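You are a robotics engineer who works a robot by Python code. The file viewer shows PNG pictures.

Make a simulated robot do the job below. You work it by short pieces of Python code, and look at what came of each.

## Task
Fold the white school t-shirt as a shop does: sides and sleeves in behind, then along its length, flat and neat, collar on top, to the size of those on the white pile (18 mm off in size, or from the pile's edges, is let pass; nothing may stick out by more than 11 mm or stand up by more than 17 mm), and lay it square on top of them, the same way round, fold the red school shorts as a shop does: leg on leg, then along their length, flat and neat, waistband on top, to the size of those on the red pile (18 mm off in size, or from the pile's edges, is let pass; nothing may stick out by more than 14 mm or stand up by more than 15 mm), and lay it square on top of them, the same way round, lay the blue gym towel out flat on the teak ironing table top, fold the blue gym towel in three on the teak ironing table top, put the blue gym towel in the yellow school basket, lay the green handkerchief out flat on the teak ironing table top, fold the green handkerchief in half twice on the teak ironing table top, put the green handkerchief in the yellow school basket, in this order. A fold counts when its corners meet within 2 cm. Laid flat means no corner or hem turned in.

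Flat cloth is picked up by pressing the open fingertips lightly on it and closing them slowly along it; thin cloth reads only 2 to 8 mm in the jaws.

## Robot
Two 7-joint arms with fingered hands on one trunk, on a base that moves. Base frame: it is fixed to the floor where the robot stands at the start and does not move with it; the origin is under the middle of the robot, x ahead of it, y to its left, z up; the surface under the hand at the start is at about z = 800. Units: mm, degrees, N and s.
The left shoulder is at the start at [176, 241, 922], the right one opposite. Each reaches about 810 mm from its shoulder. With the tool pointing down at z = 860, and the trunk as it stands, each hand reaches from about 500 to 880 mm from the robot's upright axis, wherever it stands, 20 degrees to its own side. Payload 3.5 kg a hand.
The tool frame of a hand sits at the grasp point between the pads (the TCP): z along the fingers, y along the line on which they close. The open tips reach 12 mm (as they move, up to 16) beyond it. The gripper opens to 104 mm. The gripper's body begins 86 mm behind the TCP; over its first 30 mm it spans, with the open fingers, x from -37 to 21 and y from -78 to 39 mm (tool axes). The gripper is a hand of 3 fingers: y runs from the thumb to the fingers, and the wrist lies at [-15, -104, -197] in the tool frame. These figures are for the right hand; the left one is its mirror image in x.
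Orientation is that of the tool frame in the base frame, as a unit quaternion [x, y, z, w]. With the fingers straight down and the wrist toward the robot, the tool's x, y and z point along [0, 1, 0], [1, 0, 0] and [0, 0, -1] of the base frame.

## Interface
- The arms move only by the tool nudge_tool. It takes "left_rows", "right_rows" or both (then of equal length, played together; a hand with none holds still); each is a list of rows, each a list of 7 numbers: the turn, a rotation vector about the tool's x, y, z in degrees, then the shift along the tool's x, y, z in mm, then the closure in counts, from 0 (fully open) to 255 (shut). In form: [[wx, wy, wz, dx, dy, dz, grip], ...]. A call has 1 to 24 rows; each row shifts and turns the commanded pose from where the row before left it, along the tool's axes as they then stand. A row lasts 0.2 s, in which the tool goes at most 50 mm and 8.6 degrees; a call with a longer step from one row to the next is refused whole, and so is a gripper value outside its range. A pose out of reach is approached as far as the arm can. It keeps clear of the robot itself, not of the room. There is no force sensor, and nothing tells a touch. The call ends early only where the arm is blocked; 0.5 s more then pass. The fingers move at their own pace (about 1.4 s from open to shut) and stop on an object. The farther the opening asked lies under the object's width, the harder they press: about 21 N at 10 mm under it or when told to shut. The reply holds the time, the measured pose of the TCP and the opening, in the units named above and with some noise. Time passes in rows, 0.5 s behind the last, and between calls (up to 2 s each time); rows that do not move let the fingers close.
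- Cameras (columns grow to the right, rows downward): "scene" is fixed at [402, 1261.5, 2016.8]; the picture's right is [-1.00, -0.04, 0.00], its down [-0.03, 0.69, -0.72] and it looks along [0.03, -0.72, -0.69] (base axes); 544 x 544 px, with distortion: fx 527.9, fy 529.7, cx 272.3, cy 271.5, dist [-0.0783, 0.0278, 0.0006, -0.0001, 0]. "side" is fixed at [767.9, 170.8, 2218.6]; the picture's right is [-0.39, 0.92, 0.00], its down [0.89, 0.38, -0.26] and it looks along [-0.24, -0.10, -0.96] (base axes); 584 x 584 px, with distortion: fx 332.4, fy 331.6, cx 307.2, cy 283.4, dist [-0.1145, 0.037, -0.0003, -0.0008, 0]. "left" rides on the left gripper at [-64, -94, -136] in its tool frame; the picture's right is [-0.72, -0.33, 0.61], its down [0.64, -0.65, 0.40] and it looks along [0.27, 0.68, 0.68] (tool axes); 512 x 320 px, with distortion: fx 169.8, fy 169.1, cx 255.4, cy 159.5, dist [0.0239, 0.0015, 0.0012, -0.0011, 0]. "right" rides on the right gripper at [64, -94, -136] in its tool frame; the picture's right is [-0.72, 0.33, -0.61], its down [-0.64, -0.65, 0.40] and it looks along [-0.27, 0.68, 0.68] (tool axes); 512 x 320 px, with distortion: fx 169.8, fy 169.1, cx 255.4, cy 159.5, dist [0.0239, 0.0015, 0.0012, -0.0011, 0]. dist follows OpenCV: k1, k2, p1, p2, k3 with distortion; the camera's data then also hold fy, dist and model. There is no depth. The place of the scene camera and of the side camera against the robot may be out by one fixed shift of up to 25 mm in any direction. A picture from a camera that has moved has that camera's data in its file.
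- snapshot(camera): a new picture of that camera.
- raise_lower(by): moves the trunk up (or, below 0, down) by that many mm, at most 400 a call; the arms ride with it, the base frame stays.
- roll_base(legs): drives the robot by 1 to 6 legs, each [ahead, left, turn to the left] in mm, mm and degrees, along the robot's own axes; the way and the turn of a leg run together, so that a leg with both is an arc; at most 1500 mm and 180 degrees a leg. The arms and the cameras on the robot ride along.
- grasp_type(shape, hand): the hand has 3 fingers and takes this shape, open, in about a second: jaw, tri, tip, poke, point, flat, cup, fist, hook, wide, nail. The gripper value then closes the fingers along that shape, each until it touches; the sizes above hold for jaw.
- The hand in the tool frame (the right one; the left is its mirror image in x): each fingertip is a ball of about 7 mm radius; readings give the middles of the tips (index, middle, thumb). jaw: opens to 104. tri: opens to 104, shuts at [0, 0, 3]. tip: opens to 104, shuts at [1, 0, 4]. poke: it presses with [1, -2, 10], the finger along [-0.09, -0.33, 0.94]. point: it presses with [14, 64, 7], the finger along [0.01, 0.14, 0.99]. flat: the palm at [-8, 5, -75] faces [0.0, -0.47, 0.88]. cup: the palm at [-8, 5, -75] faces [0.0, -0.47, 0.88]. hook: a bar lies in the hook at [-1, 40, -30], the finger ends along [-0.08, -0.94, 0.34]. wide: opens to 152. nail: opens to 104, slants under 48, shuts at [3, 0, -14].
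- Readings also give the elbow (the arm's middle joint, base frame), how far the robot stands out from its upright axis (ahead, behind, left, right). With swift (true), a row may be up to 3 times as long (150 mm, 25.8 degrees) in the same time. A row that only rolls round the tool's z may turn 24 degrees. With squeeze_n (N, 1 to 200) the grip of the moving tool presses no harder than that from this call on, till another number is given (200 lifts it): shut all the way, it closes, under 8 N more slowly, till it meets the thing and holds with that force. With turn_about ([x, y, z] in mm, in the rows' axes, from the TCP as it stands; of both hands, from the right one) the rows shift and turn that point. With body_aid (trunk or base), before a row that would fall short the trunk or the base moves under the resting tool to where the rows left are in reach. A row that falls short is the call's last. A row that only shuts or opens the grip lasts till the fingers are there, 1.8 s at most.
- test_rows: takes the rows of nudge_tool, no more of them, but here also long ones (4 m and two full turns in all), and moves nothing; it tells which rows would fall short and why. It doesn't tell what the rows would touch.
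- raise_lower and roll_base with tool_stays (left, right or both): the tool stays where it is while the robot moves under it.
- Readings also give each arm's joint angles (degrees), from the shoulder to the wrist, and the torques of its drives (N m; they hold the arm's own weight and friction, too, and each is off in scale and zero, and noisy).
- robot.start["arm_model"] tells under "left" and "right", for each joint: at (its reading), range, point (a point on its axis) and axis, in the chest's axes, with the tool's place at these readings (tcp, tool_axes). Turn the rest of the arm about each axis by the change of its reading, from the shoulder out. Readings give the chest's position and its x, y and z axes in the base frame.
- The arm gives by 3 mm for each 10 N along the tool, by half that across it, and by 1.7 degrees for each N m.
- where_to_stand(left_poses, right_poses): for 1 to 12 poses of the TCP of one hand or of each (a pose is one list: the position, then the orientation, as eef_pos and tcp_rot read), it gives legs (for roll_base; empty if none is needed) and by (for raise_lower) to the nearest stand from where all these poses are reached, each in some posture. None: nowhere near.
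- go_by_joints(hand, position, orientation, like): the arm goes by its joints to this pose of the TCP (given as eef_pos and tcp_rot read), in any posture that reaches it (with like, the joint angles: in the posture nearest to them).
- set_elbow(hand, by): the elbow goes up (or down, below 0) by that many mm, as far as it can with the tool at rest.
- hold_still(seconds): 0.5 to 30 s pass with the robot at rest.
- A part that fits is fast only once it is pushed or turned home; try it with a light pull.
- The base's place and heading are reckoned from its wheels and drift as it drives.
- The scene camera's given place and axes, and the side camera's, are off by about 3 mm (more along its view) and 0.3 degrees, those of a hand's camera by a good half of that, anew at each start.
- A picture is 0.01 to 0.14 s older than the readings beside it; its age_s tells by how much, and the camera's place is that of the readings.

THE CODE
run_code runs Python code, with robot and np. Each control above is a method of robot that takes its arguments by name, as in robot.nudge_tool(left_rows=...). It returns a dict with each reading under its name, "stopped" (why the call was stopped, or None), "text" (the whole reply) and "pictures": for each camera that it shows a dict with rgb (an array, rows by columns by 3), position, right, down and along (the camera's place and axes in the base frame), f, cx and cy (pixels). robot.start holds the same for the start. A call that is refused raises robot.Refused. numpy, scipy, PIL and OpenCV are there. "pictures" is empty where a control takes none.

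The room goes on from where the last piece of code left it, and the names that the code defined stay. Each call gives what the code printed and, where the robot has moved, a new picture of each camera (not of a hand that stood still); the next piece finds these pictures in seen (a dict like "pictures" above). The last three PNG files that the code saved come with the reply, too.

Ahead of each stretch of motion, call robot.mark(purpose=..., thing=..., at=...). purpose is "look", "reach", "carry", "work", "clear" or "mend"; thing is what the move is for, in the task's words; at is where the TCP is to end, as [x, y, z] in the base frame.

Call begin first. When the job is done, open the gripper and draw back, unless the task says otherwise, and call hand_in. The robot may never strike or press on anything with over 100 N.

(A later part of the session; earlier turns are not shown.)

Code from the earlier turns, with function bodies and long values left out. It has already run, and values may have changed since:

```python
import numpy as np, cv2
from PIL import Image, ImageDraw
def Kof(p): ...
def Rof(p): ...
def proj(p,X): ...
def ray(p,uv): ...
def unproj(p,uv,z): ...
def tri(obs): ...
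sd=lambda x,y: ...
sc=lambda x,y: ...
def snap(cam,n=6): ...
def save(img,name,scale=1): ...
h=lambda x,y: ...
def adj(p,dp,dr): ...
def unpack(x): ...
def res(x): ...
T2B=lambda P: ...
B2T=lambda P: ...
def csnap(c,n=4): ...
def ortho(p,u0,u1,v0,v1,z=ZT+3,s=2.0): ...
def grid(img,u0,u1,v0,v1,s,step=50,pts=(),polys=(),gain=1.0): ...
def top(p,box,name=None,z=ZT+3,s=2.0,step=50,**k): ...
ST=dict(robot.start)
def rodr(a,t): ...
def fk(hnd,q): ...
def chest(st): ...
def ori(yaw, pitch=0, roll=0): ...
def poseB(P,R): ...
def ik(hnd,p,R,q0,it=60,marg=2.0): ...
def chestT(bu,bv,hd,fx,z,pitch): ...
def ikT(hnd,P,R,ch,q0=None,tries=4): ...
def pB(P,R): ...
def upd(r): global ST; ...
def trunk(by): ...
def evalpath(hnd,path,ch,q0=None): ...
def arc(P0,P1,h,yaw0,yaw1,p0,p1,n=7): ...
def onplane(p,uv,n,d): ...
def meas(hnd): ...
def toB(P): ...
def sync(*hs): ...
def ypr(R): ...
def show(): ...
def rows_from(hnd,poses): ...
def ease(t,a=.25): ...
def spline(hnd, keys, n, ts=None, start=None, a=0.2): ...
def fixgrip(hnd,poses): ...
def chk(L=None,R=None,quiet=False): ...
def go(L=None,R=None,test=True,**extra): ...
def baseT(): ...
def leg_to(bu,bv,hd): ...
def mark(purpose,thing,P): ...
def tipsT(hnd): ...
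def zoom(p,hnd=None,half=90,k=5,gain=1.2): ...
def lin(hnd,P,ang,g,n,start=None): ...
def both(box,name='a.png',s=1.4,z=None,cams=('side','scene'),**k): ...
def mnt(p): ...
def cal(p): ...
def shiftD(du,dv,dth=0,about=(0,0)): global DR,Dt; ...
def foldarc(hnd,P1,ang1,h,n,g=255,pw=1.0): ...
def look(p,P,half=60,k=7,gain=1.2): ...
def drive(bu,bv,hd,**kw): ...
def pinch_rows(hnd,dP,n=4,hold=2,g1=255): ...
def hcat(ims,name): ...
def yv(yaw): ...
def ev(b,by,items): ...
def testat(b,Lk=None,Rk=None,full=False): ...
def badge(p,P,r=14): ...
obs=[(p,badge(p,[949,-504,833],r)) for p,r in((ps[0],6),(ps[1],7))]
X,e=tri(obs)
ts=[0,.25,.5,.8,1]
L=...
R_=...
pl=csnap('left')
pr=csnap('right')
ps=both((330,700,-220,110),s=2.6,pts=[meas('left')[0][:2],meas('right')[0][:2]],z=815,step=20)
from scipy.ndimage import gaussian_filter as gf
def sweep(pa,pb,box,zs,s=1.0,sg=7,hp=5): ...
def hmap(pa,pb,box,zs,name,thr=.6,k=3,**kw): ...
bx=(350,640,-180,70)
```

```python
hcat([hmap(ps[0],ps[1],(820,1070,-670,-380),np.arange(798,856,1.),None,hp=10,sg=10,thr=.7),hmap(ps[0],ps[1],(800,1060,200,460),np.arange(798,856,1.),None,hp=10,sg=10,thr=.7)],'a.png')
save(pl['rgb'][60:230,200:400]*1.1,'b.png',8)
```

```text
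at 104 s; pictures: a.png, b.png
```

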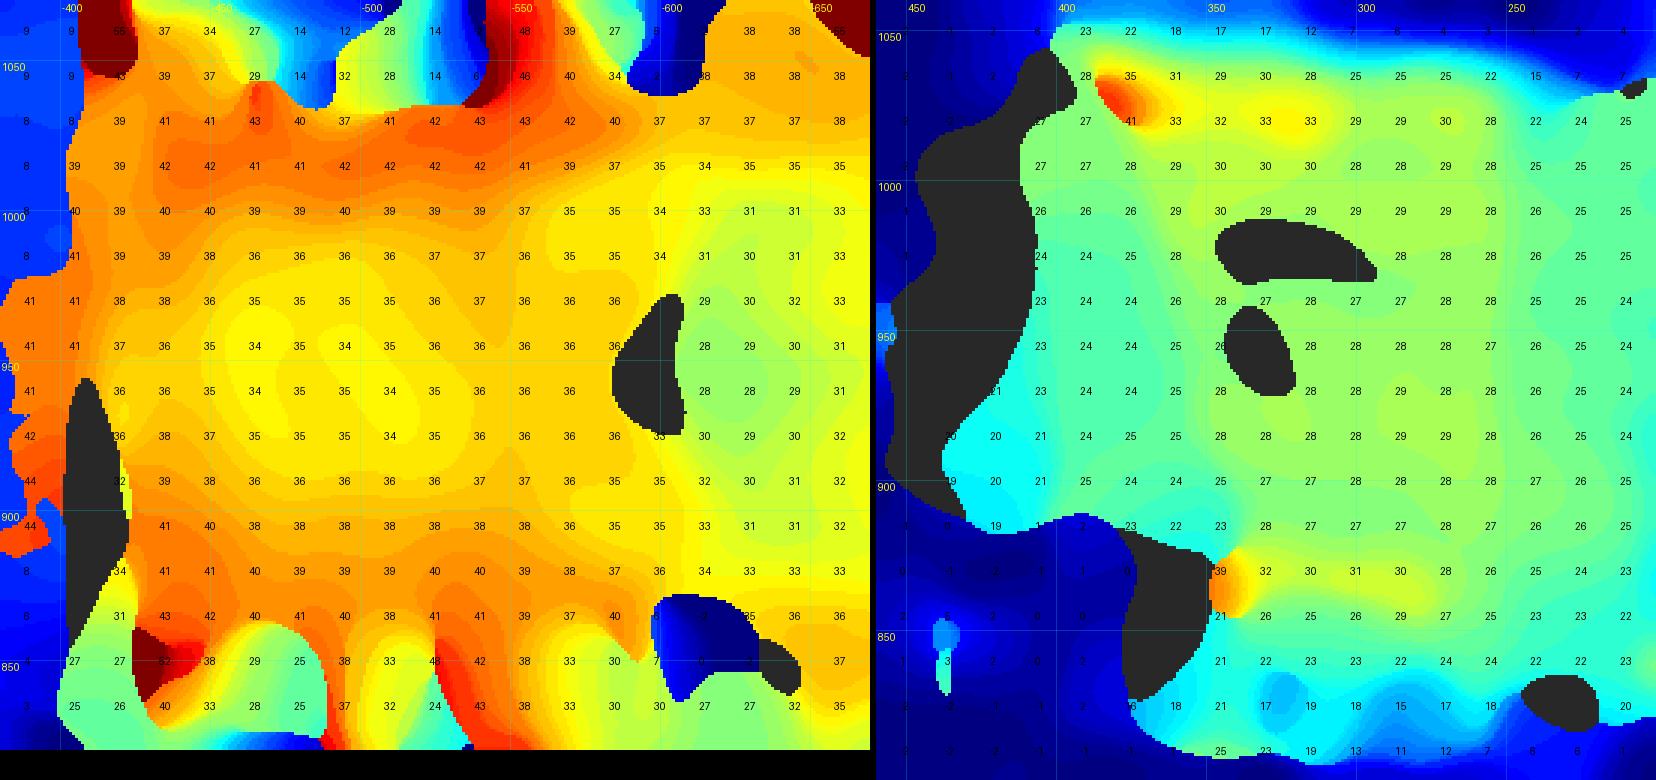

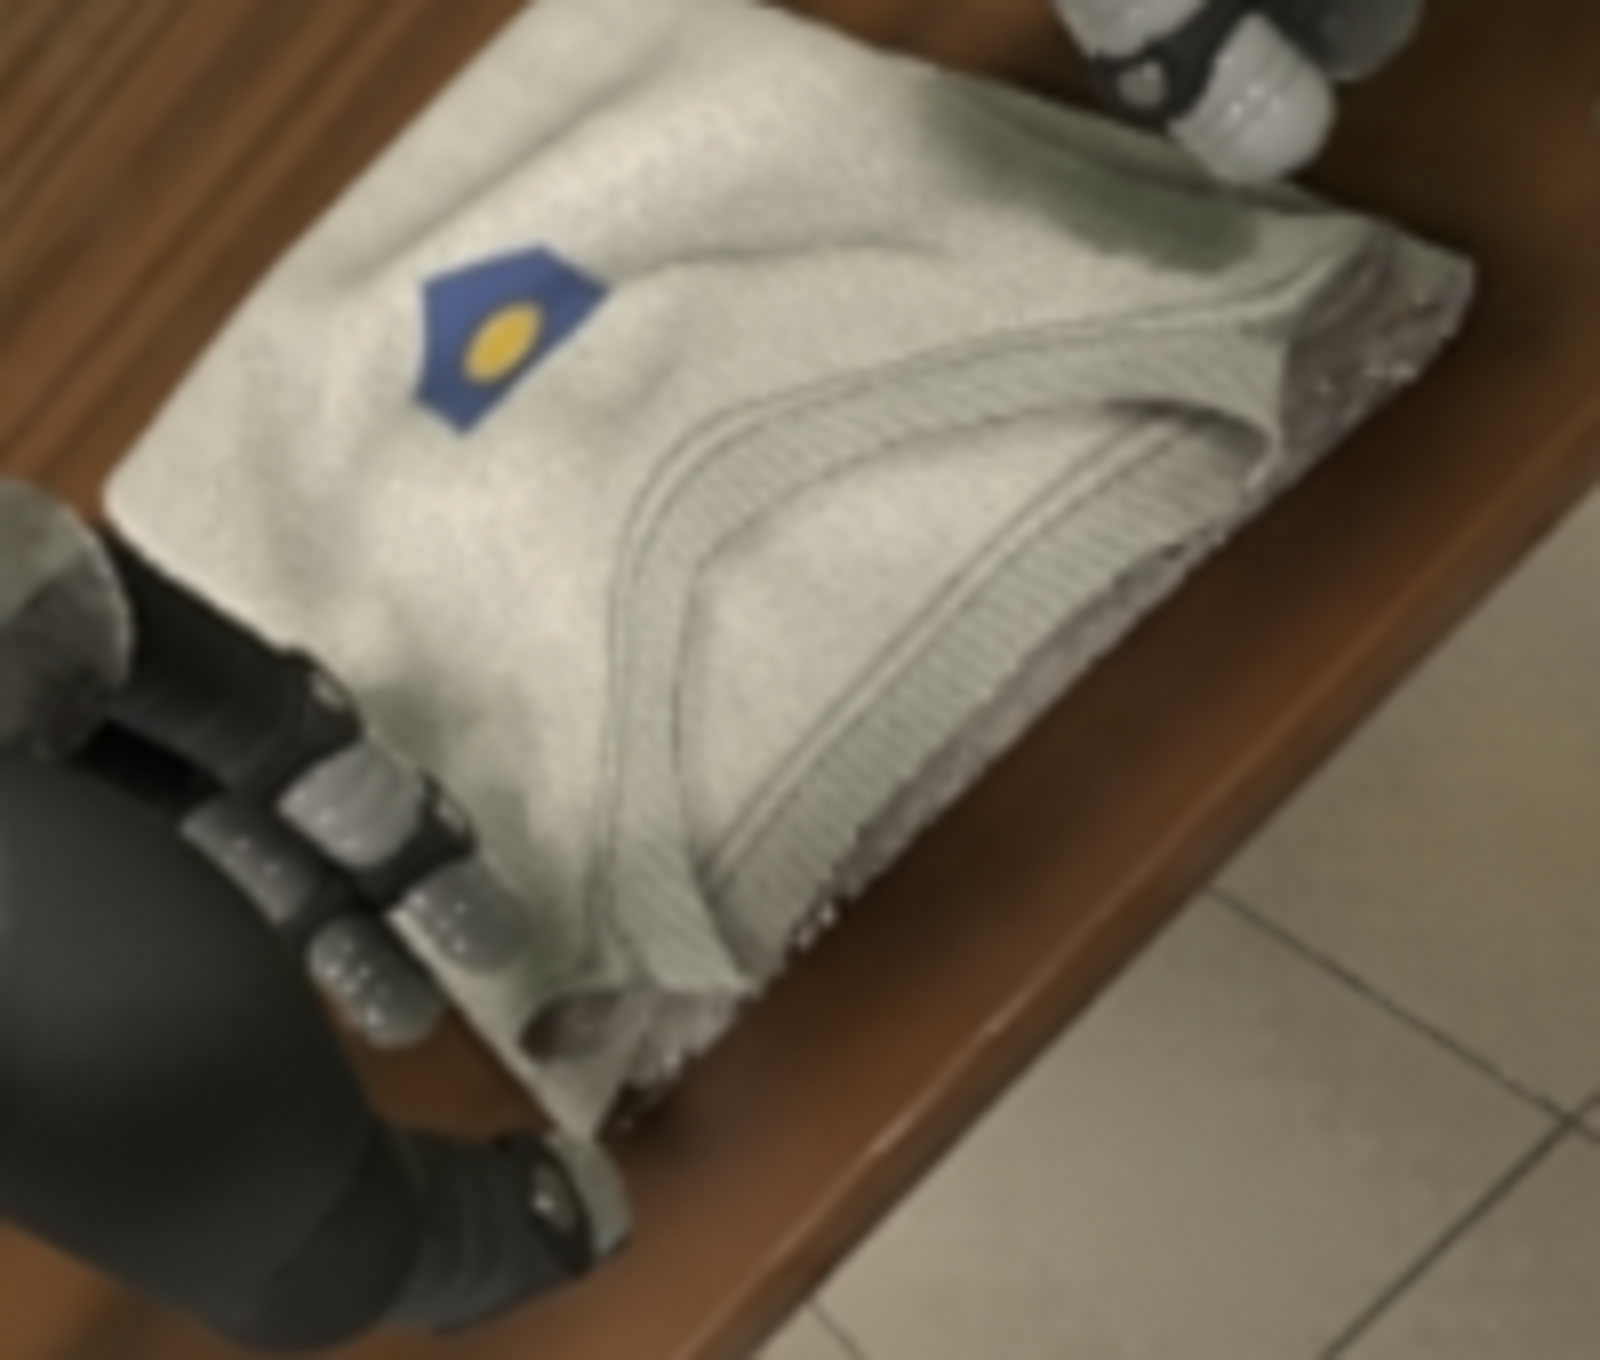

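```python
sync()
mark('mend','white school t-shirt',[416,15,822])
L=spline('left',[([412,16,845],(-12,0,-3),190),([416,15,822],(-12,0,-3),190)],5)
R_=spline('right',[([401,-123,845],(6,0,3),190),([405,-122,822],(6,0,3),190)],5)
go(L,R_); show()
go(pinch_rows('left',yv(-12)*10,n=5,hold=3),pinch_rows('right',yv(6)*10,n=5,hold=3)); show()
L=spline('left',[([440,13,865],(-12,0,-3),255)],5)
R_=spline('right',[([429,-121,865],(6,0,3),255)],5)
go(L,R_); show()
pl=csnap('left');pr=csnap('right'); hcat([zoom(pl,half=150,k=3),zoom(pr,half=150,k=3)],'b.png')
```

```text
left P [415.8  14.1 821.2] ypr [-11.9  -0.3  -3.2] w 25.7 meas-cmd [-0.2 -0.9 -0.8] tips [[-5.9, 20.3, 4.3], [10.9, 20.4, 3.8], [0.4, -22.3, 3.5]] tipz [810.1 809.7 810.8]
     q [71.4, 37.8, -77.1, 116.3, 33.7, -77.6, 69.6] tau [8.92, 1.03, 5.36, 1.56, -0.52, 0.27, 0.09]
right P [ 405.  -122.8  822.6] ypr [ 6.1 -0.1  2.9] w 26.7 meas-cmd [ 0.  -0.8  0.6] tips [[6.1, 21.6, 4.0], [-10.8, 20.6, 3.4], [0.2, -21.8, 3.0]] tipz [811.9 811.6 812.7]
     q [85.3, 27.3, -93.5, 111.9, 36.6, -75.8, 83.4] tau [15.94, -0.38, 3.53, 1.66, -0.41, 0.22, 0.07]
left P [425.7  13.4 822.2] ypr [-11.9  -0.3  -3.2] w 7.1 meas-cmd [-0.1  0.5  0.2] tips [[-7.0, 8.8, 3.0], [10.4, 8.1, 1.6], [-2.3, -4.9, 1.6]] tipz [812.5 813.  813.8]
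     q [72.7, 37.2, -77.8, 114.2, 34.8, -76.3, 69.1] tau [9.82, 1.92, 5.47, 1.59, -0.44, 0.14, 0.04]
right P [ 413.7 -120.9  822.6] ypr [ 6.1 -0.1  2.9] w 9.2 meas-cmd [-1.2  0.1  0.6] tips [[6.3, 10.5, 2.7], [-10.7, 9.9, 3.3], [2.6, -3.8, 0.4]] tipz [813.2 811.7 815.3]
     q [85.3, 26.7, -93.1, 109.7, 37.1, -74.7, 82.1] tau [16.81, -0.31, 3.65, 1.75, -0.4, 0.01, 0.12]
left P [440.   12.7 864.3] ypr [-11.9  -0.3  -3.2] w 3.5 meas-cmd [-0.  -0.3 -0.7] tips [[-5.5, 3.2, 1.8], [10.9, 8.0, 2.5], [-0.1, -0.7, 0.3]] tipz [855.8 854.1 857. ]
     q [77.2, 36.5, -74.2, 113.4, 41.0, -79.6, 66.0] tau [10.9, 0.74, 6.19, 1.41, -0.67, 0.26, 0.04]
right P [ 428.7 -121.7  865.6] ypr [ 6.  -0.2  3. ] w 8.7 meas-cmd [-0.3 -0.7  0.6] tips [[6.3, 10.5, 2.7], [-11.1, 9.0, 2.7], [2.6, -3.8, 0.4]] tipz [856.2 855.3 858.3]
     q [89.4, 26.6, -89.1, 108.8, 43.4, -76.9, 78.2] tau [18.59, -0.65, 4.23, 1.83, -0.43, 0.07, 0.19]
at 109 s; pictures: scene, right, left, side, b.png
```

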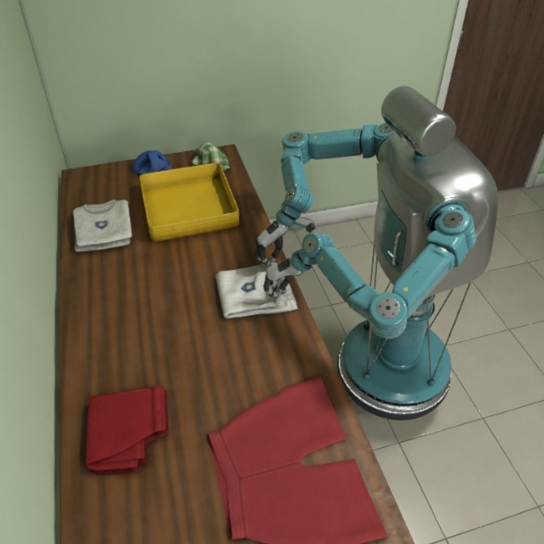

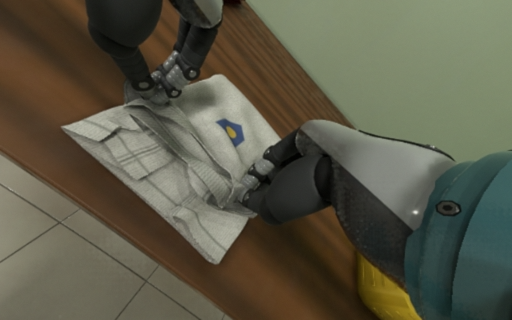

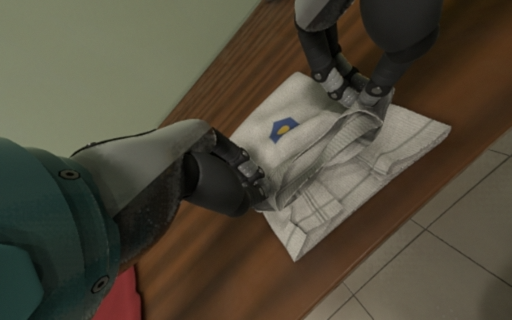

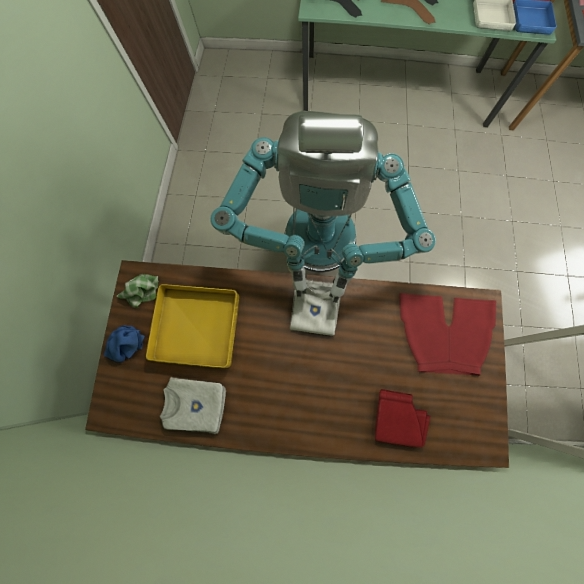

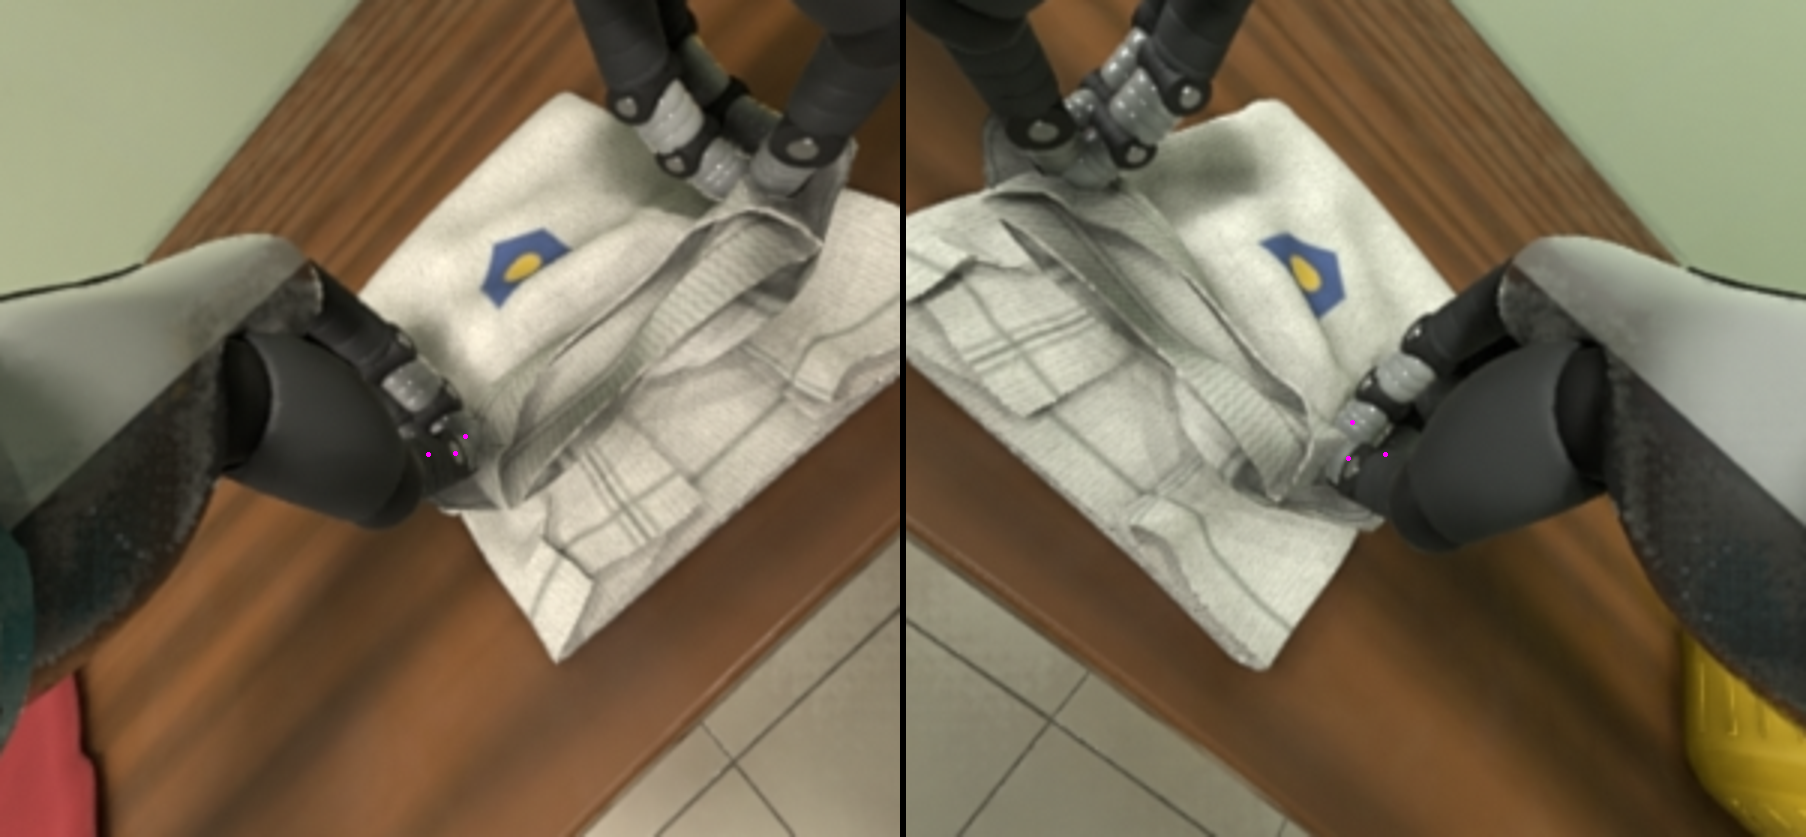

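```python
mark('mend','white school t-shirt',[790,-2,825])
L=spline('left',[([470,11,915],(-12,0,-3),255),([525,8,955],(-12,-3,-3),255)],8)
R_=spline('right',[([459,-123,915],(6,0,3),255),([514,-126,955],(6,-3,3),255)],8)
go(L,R_); show()
pl0=csnap('left');pr0=csnap('right')
if min(ST['left_width'],ST['right_width'])>1.5:
    r=upd(robot.roll_base(legs=[[155,0,0]])); sync(); print(baseT()); show()
pl=csnap('left');pr=csnap('right'); hcat([zoom(pl0,half=150,k=3),zoom(pr0,half=150,k=3)],'b.png'); hcat([zoom(pl,half=150,k=3),zoom(pr,half=150,k=3)],'c.png')
```

```text
left P [526.3   6.9 953.4] ypr [-11.7  -3.2  -3. ] w 3.5 meas-cmd [ 1.3 -1.1 -1.6] tips [[-4.8, 2.8, 1.8], [10.6, 8.5, 2.8], [-0.1, -0.7, 0.3]] tipz [944.7 942.6 946.1]
     q [90.4, 27.3, -69.1, 89.1, 55.9, -81.1, 49.6] tau [12.73, 1.18, 6.19, 1.11, -0.54, 0.44, 0.09]
right P [ 513.1 -125.6  954. ] ypr [ 6.2 -3.1  2.9] w 8.6 meas-cmd [-0.9  0.4 -1. ] tips [[6.3, 10.5, 2.7], [-11.1, 9.0, 2.7], [2.6, -3.8, 0.4]] tipz [944.1 943.3 946.9]
     q [100.1, 19.4, -83.0, 84.5, 61.5, -75.4, 58.4] tau [20.18, 0.05, 4.02, 0.84, -0.43, 0.45, 0.19]
(np.float64(52.351737030722184), np.float64(-64.6088246864301), np.float64(-3.5999999999999996))
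left P [682.4  -1.2 951.7] ypr [-12.   -3.2  -3. ] w 3.5 meas-cmd [0. 0. 0.] tips [[-4.8, 2.8, 1.8], [10.6, 8.5, 2.8], [-0.1, -0.7, 0.3]] tipz [943.  940.9 944.4]
     q [90.4, 27.3, -69.1, 89.1, 55.8, -81.0, 49.6] tau [13.38, 0.98, 6.52, 1.19, -0.41, 0.36, 0.06]
right P [ 668.9 -135.3  954.5] ypr [ 6.  -3.2  3. ] w 8.6 meas-cmd [0. 0. 0.] tips [[6.3, 10.5, 2.7], [-11.1, 9.0, 2.7], [2.6, -3.8, 0.4]] tipz [944.6 943.7 947.4]
     q [100.0, 19.4, -83.0, 84.6, 61.4, -75.4, 58.5] tau [20.8, -0.12, 4.19, 0.84, -0.34, 0.37, 0.13]
at 113 s; pictures: scene, right, left, side, b.png, c.png
```

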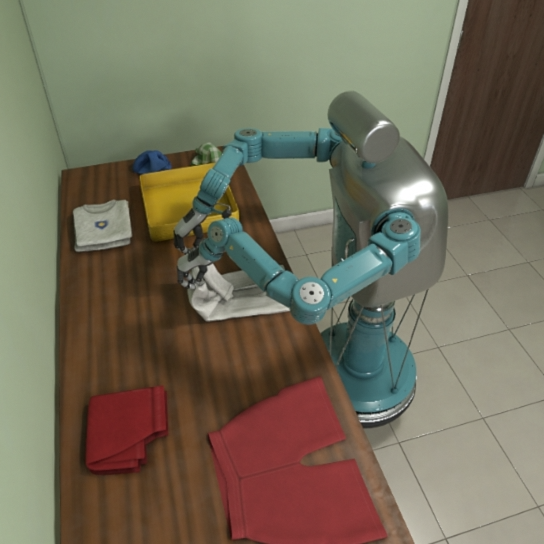

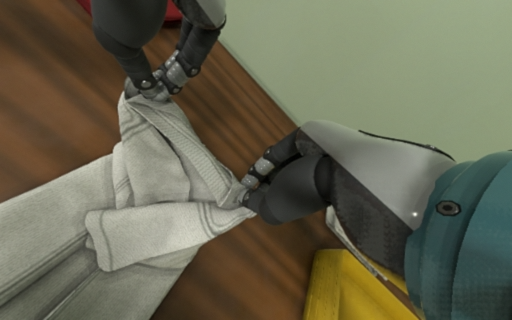

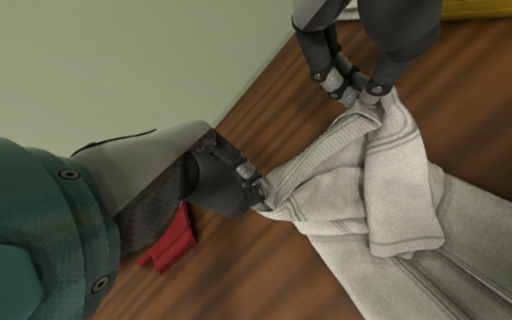

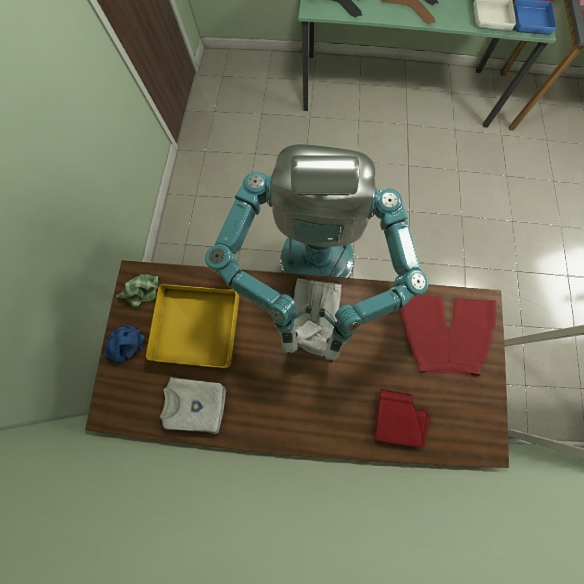

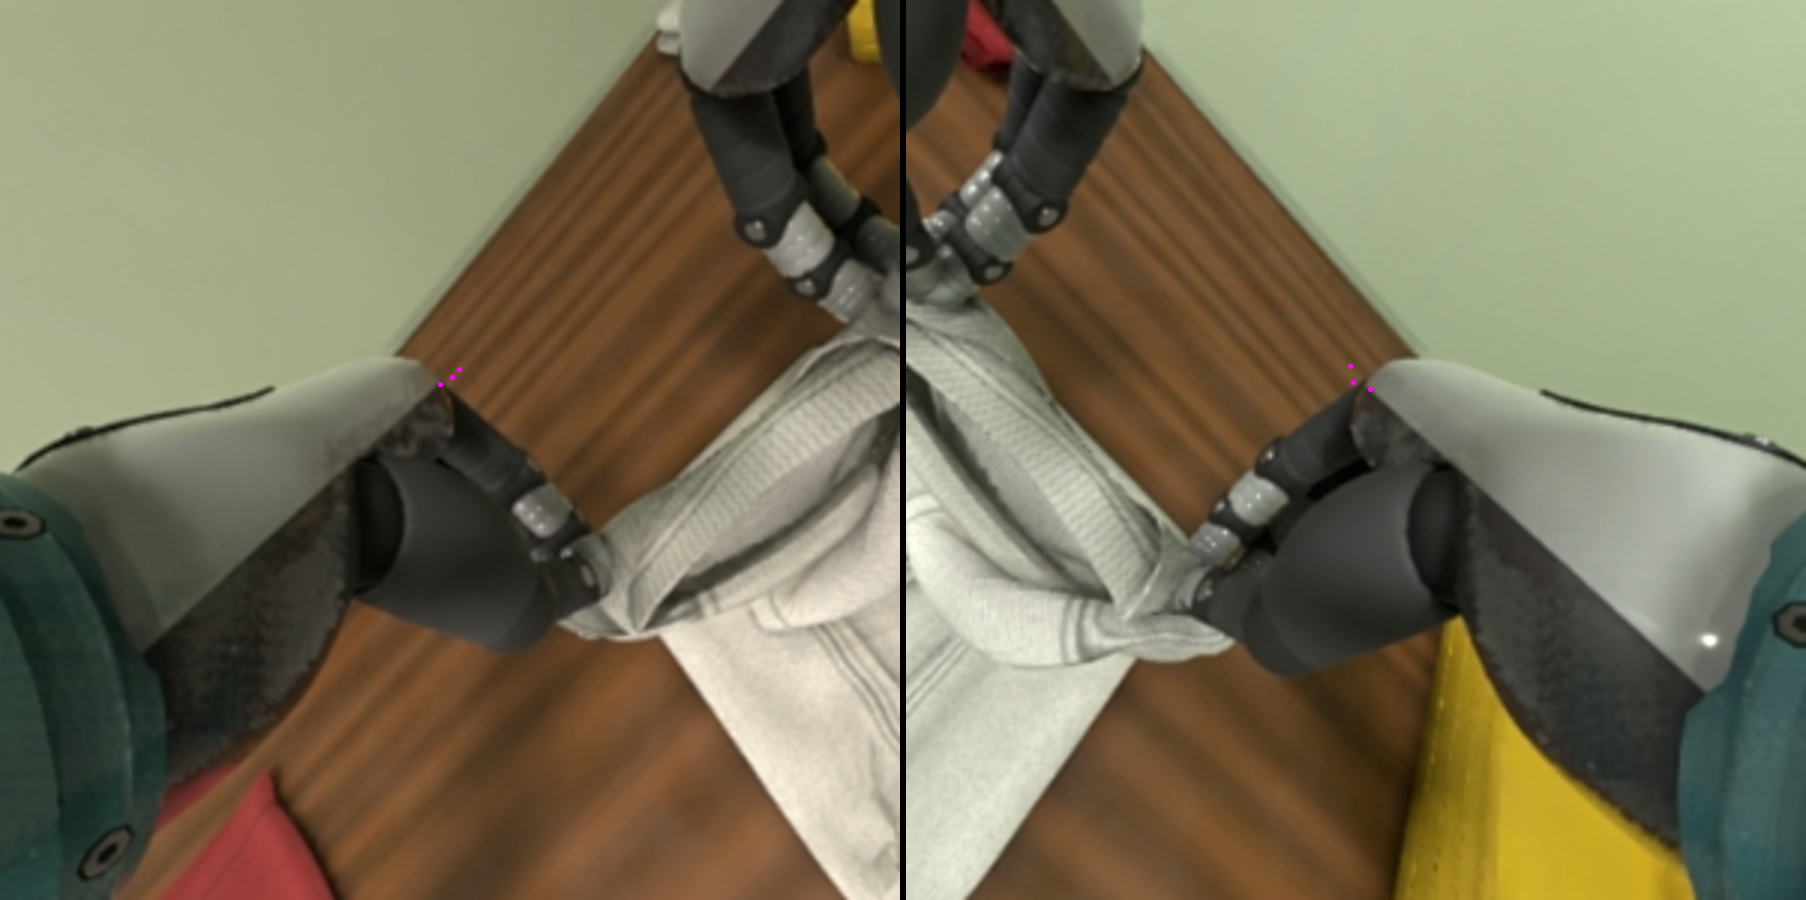

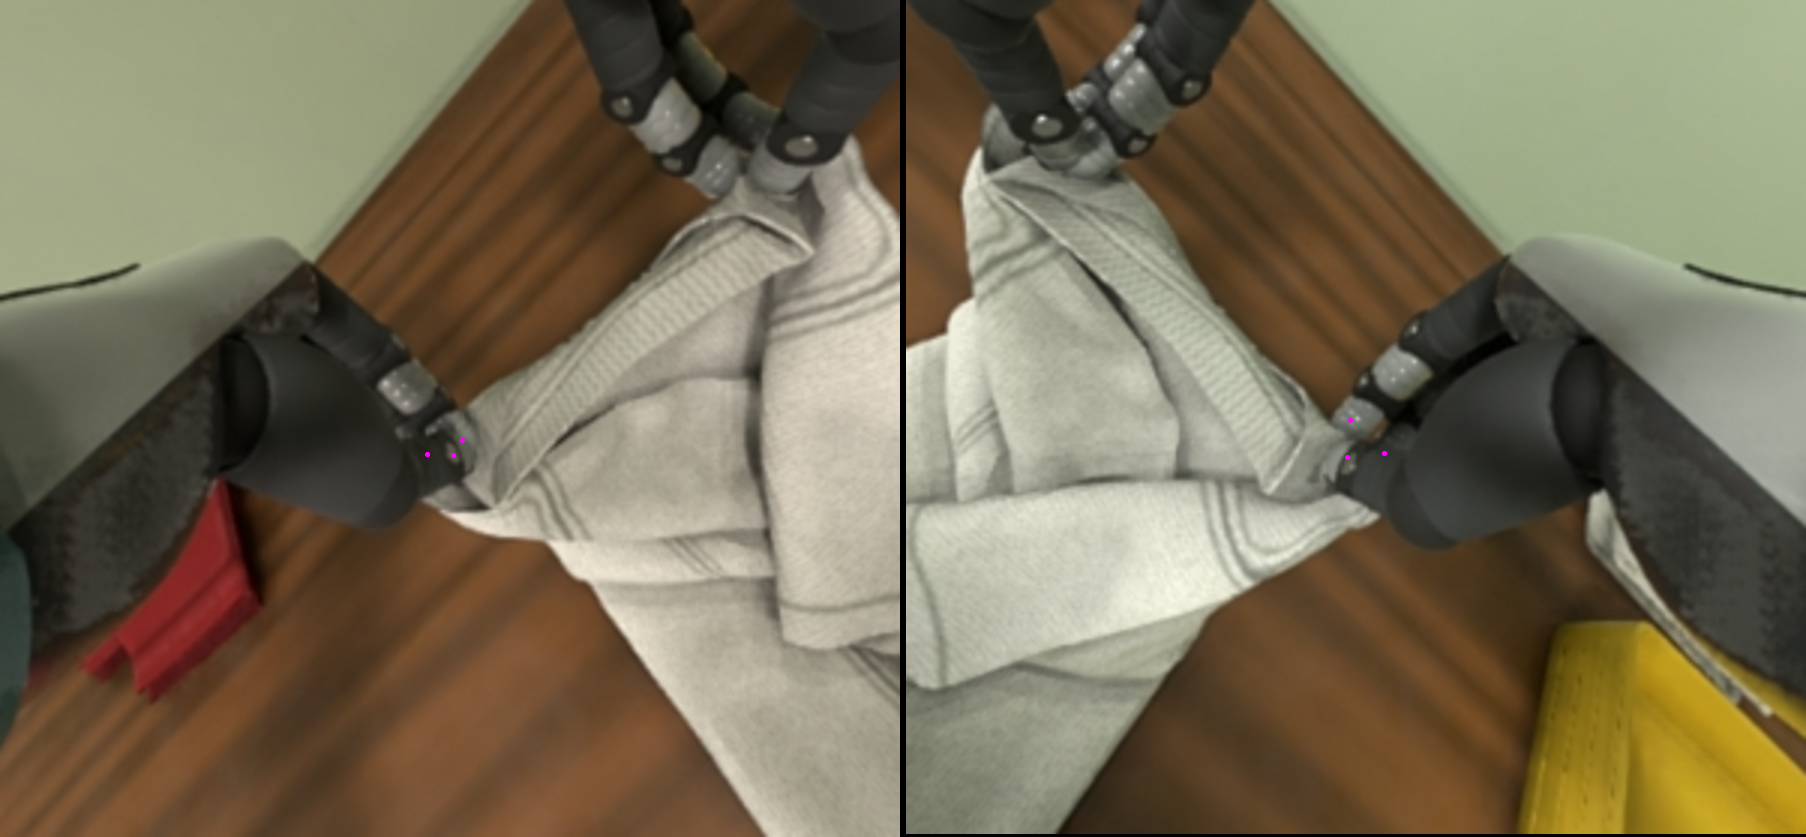

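```python
r=upd(robot.roll_base(legs=[[65,0,0]])); sync(); print(baseT())
L=spline('left',[([805,-5,885],(-12,-3,-3),255),([836,-5,824],(-12,-3,-3),255)],9)
R_=spline('right',[([792,-143,885],(6,-3,3),255),([824,-146,824],(6,-3,3),255)],9)
ts=[0,.4,.75,1]
L+=spline('left',[([846,-6,825],(-12,4,-3),195),([868,-8,828],(-12,10,-3),195),([868,-8,865],(-12,8,-3),195)],11,ts=ts,a=.1,start=([836,-5,824],(-12,-3,-3),255))
R_+=spline('right',[([834,-146,825],(6,4,3),195),([856,-146,828],(6,10,3),195),([856,-146,865],(6,8,3),195)],11,ts=ts,a=.1,start=([824,-146,824],(6,-3,3),255))
go(L,R_); show()
pl=csnap('left');pr=csnap('right'); hcat([top(q,(620,920,-200,50),z=810,s=3.2,step=20) for q in(pl,pr)],'c.png')
ps=both((350,950,-300,150),s=1.8,pts=[meas('left')[0][:2],meas('right')[0][:2]],z=808)
```

```text
(np.float64(120.80333857996828), np.float64(-69.32456909672693), np.float64(-3.3999999999999986))
left P [867.5  -8.4 864.9] ypr [-12.    7.6  -2.9] w 22.9 meas-cmd [-0.5 -0.4 -0.1] tips [[-6.2, 19.4, 3.7], [11.2, 18.9, 4.4], [-0.3, -20.2, 3.7]] tipz [857.1 855.5 851.6]
     q [83.8, 15.3, -71.0, 55.2, 45.9, -51.9, 36.8] tau [15.03, -0.35, 5.05, 1.97, -0.31, 0.56, 0.03]
right P [ 855.6 -144.3  866. ] ypr [6.  7.9 3. ] w 25.0 meas-cmd [-0.4  1.7  1. ] tips [[6.2, 19.2, 3.6], [-10.6, 18.8, 4.2], [0.7, -19.7, 3.2]] tipz [858.4 856.9 853.2]
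     q [90.5, 6.0, -85.6, 48.3, 51.6, -47.9, 46.1] tau [23.34, -0.76, 2.98, 1.8, -0.2, 0.56, 0.1]
at 119 s; pictures: scene, right, left, side, c.png, a.png
```

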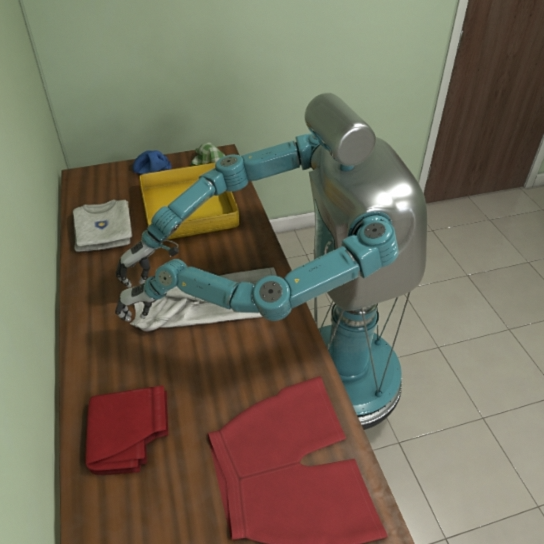

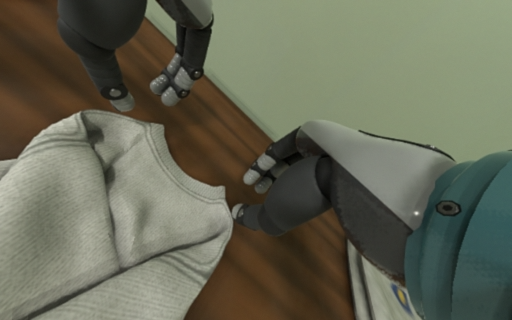

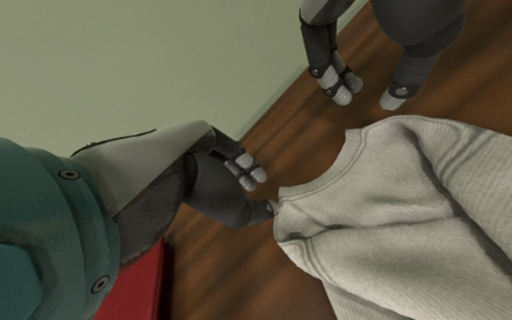

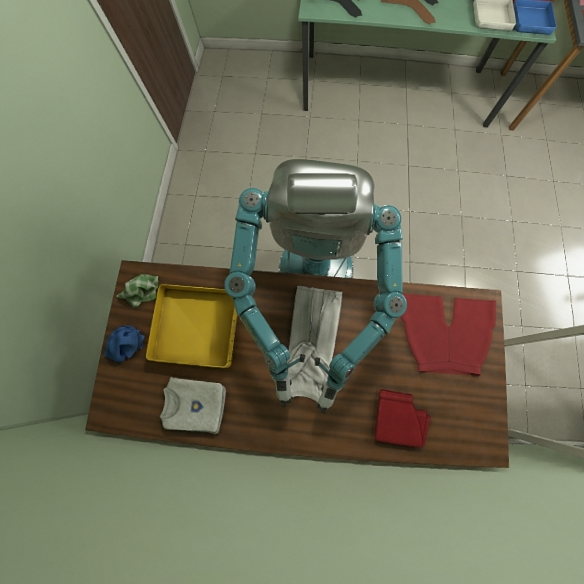

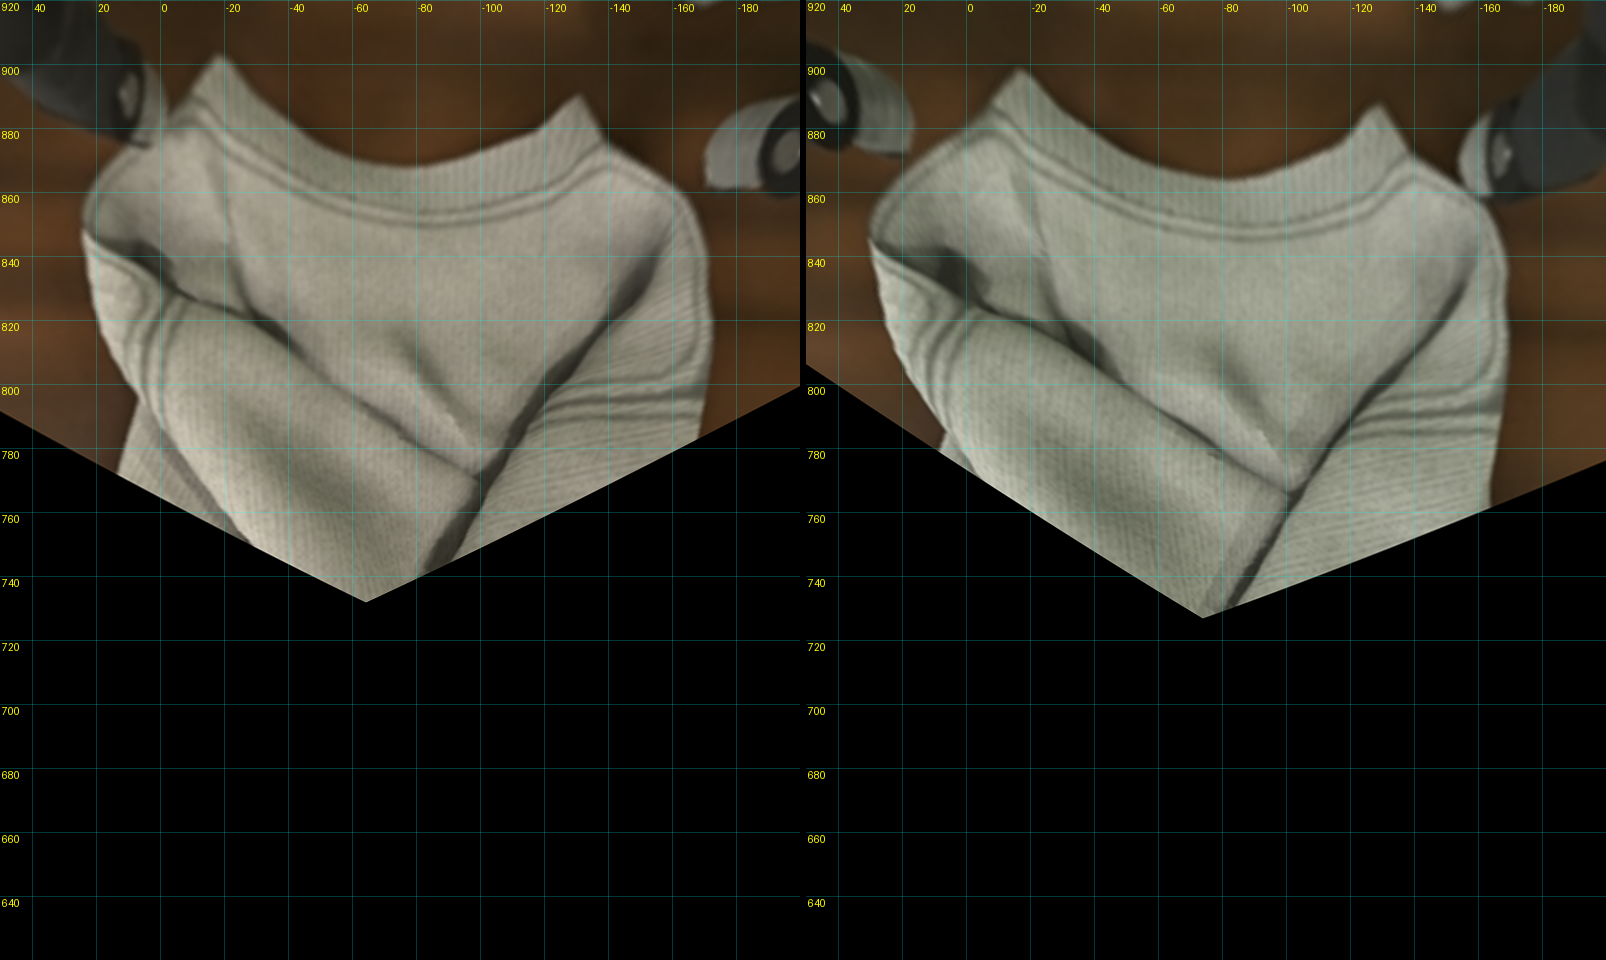

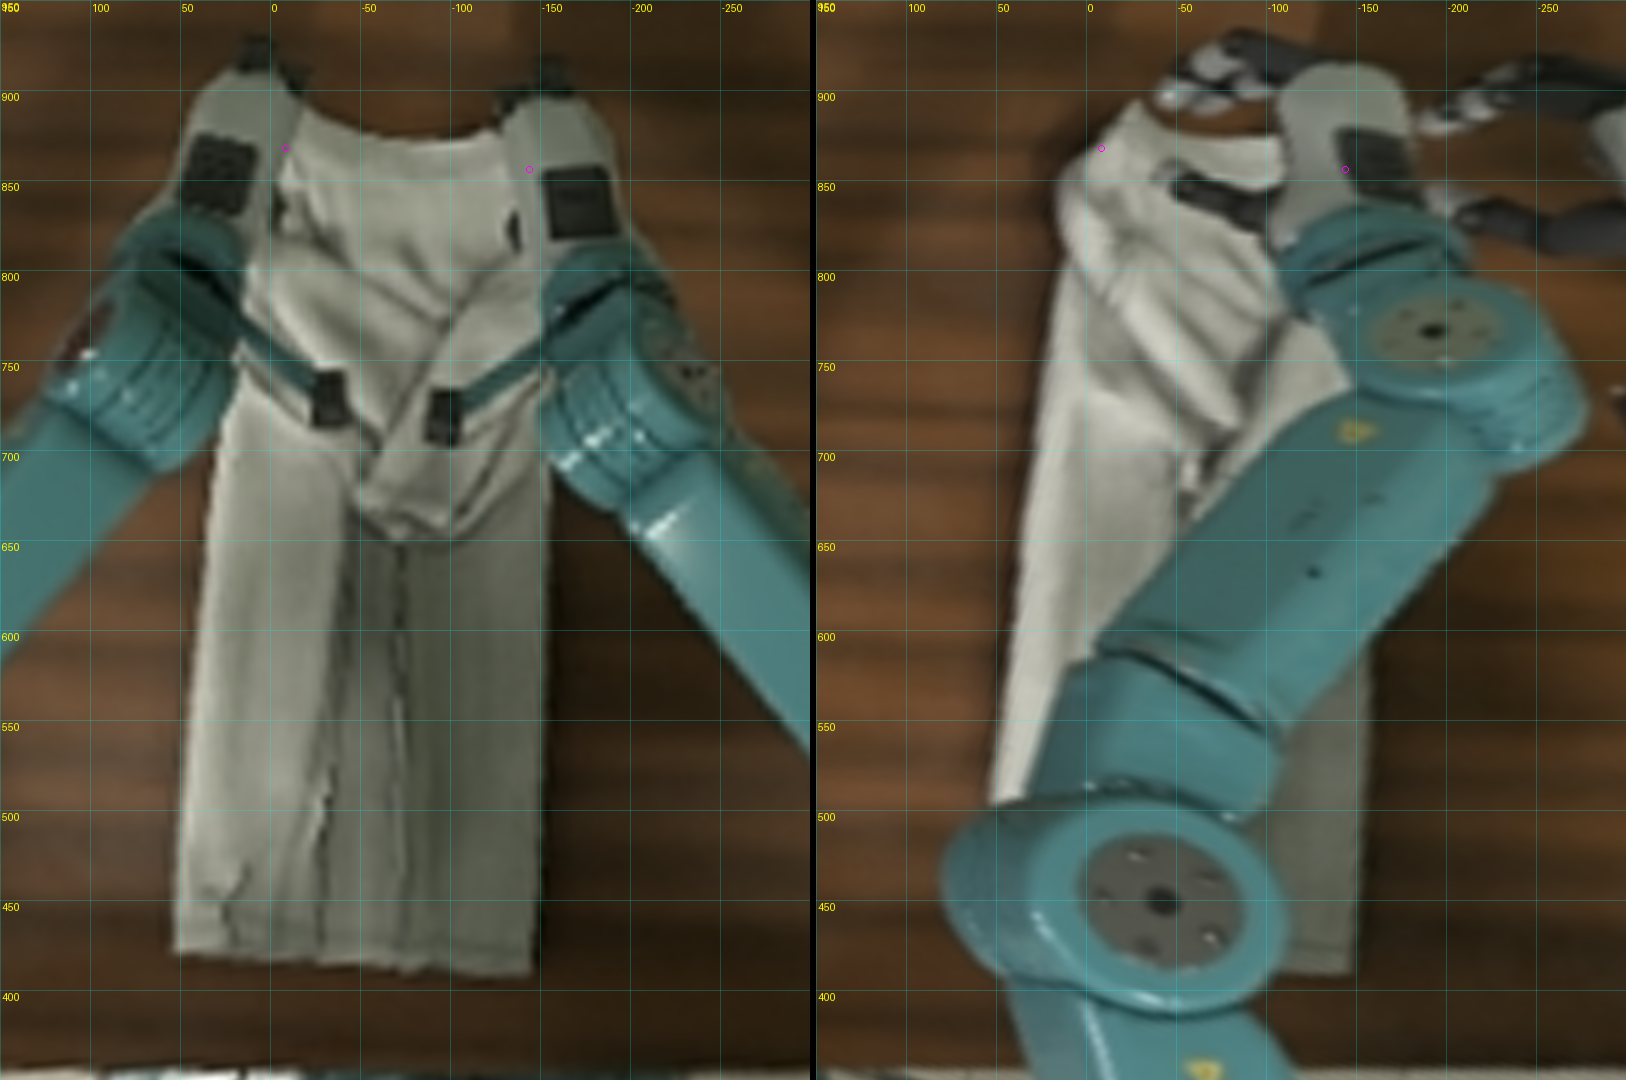

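```python
sync()
mark('mend','white school t-shirt',[670,-100,815])
L=spline('left',[([800,30,890],(-35,0,0),180),([730,20,890],(-65,0,0),170)],9)
R_=spline('right',[([780,-160,890],(35,0,0),180),([680,-150,885],(70,0,0),170)],10)
go(L,R_); show()
pl=csnap('left');pr=csnap('right'); hcat([top(q,(600,900,-200,50),z=815,s=3.2,step=20) for q in(pl,pr)],'c.png')
hcat([look(pl,[730,-70,810],110,4,1.1),look(pr,[730,-70,810],110,4,1.0)],'b.png')
ps=both((600,920,-220,80),s=3,pts=[meas('left')[0][:2],meas('right')[0][:2]],z=815,step=20)
```

```text
left P [729.6  21.  890.1] ypr [-65.    0.    0.1] w 32.8 meas-cmd [-0.4  1.   0.1] tips [[-6.2, 23.9, 3.4], [11.2, 24.5, 3.7], [0.4, -25.4, 3.0]] tipz [879.7 879.4 880.1]
     q [81.7, 34.4, -66.4, 81.4, 84.9, -64.3, -21.3] tau [13.3, 0.77, 6.11, 1.12, 0.21, 0.46, 0.09]
right P [ 676.9 -151.7  883.5] ypr [70.   0.2 -0.2] w 34.1 meas-cmd [-3.1 -1.7 -1.5] tips [[6.5, 23.8, 4.5], [-9.9, 24.0, 3.8], [-0.1, -24.7, 2.6]] tipz [872.1 872.8 873.8]
     q [87.3, 29.6, -78.0, 85.7, 90.7, -58.9, -22.3] tau [20.38, -0.82, 4.09, 1.46, 0.15, 0.51, 0.21]
at 122 s; pictures: scene, right, left, side, c.png, b.png, a.png
```

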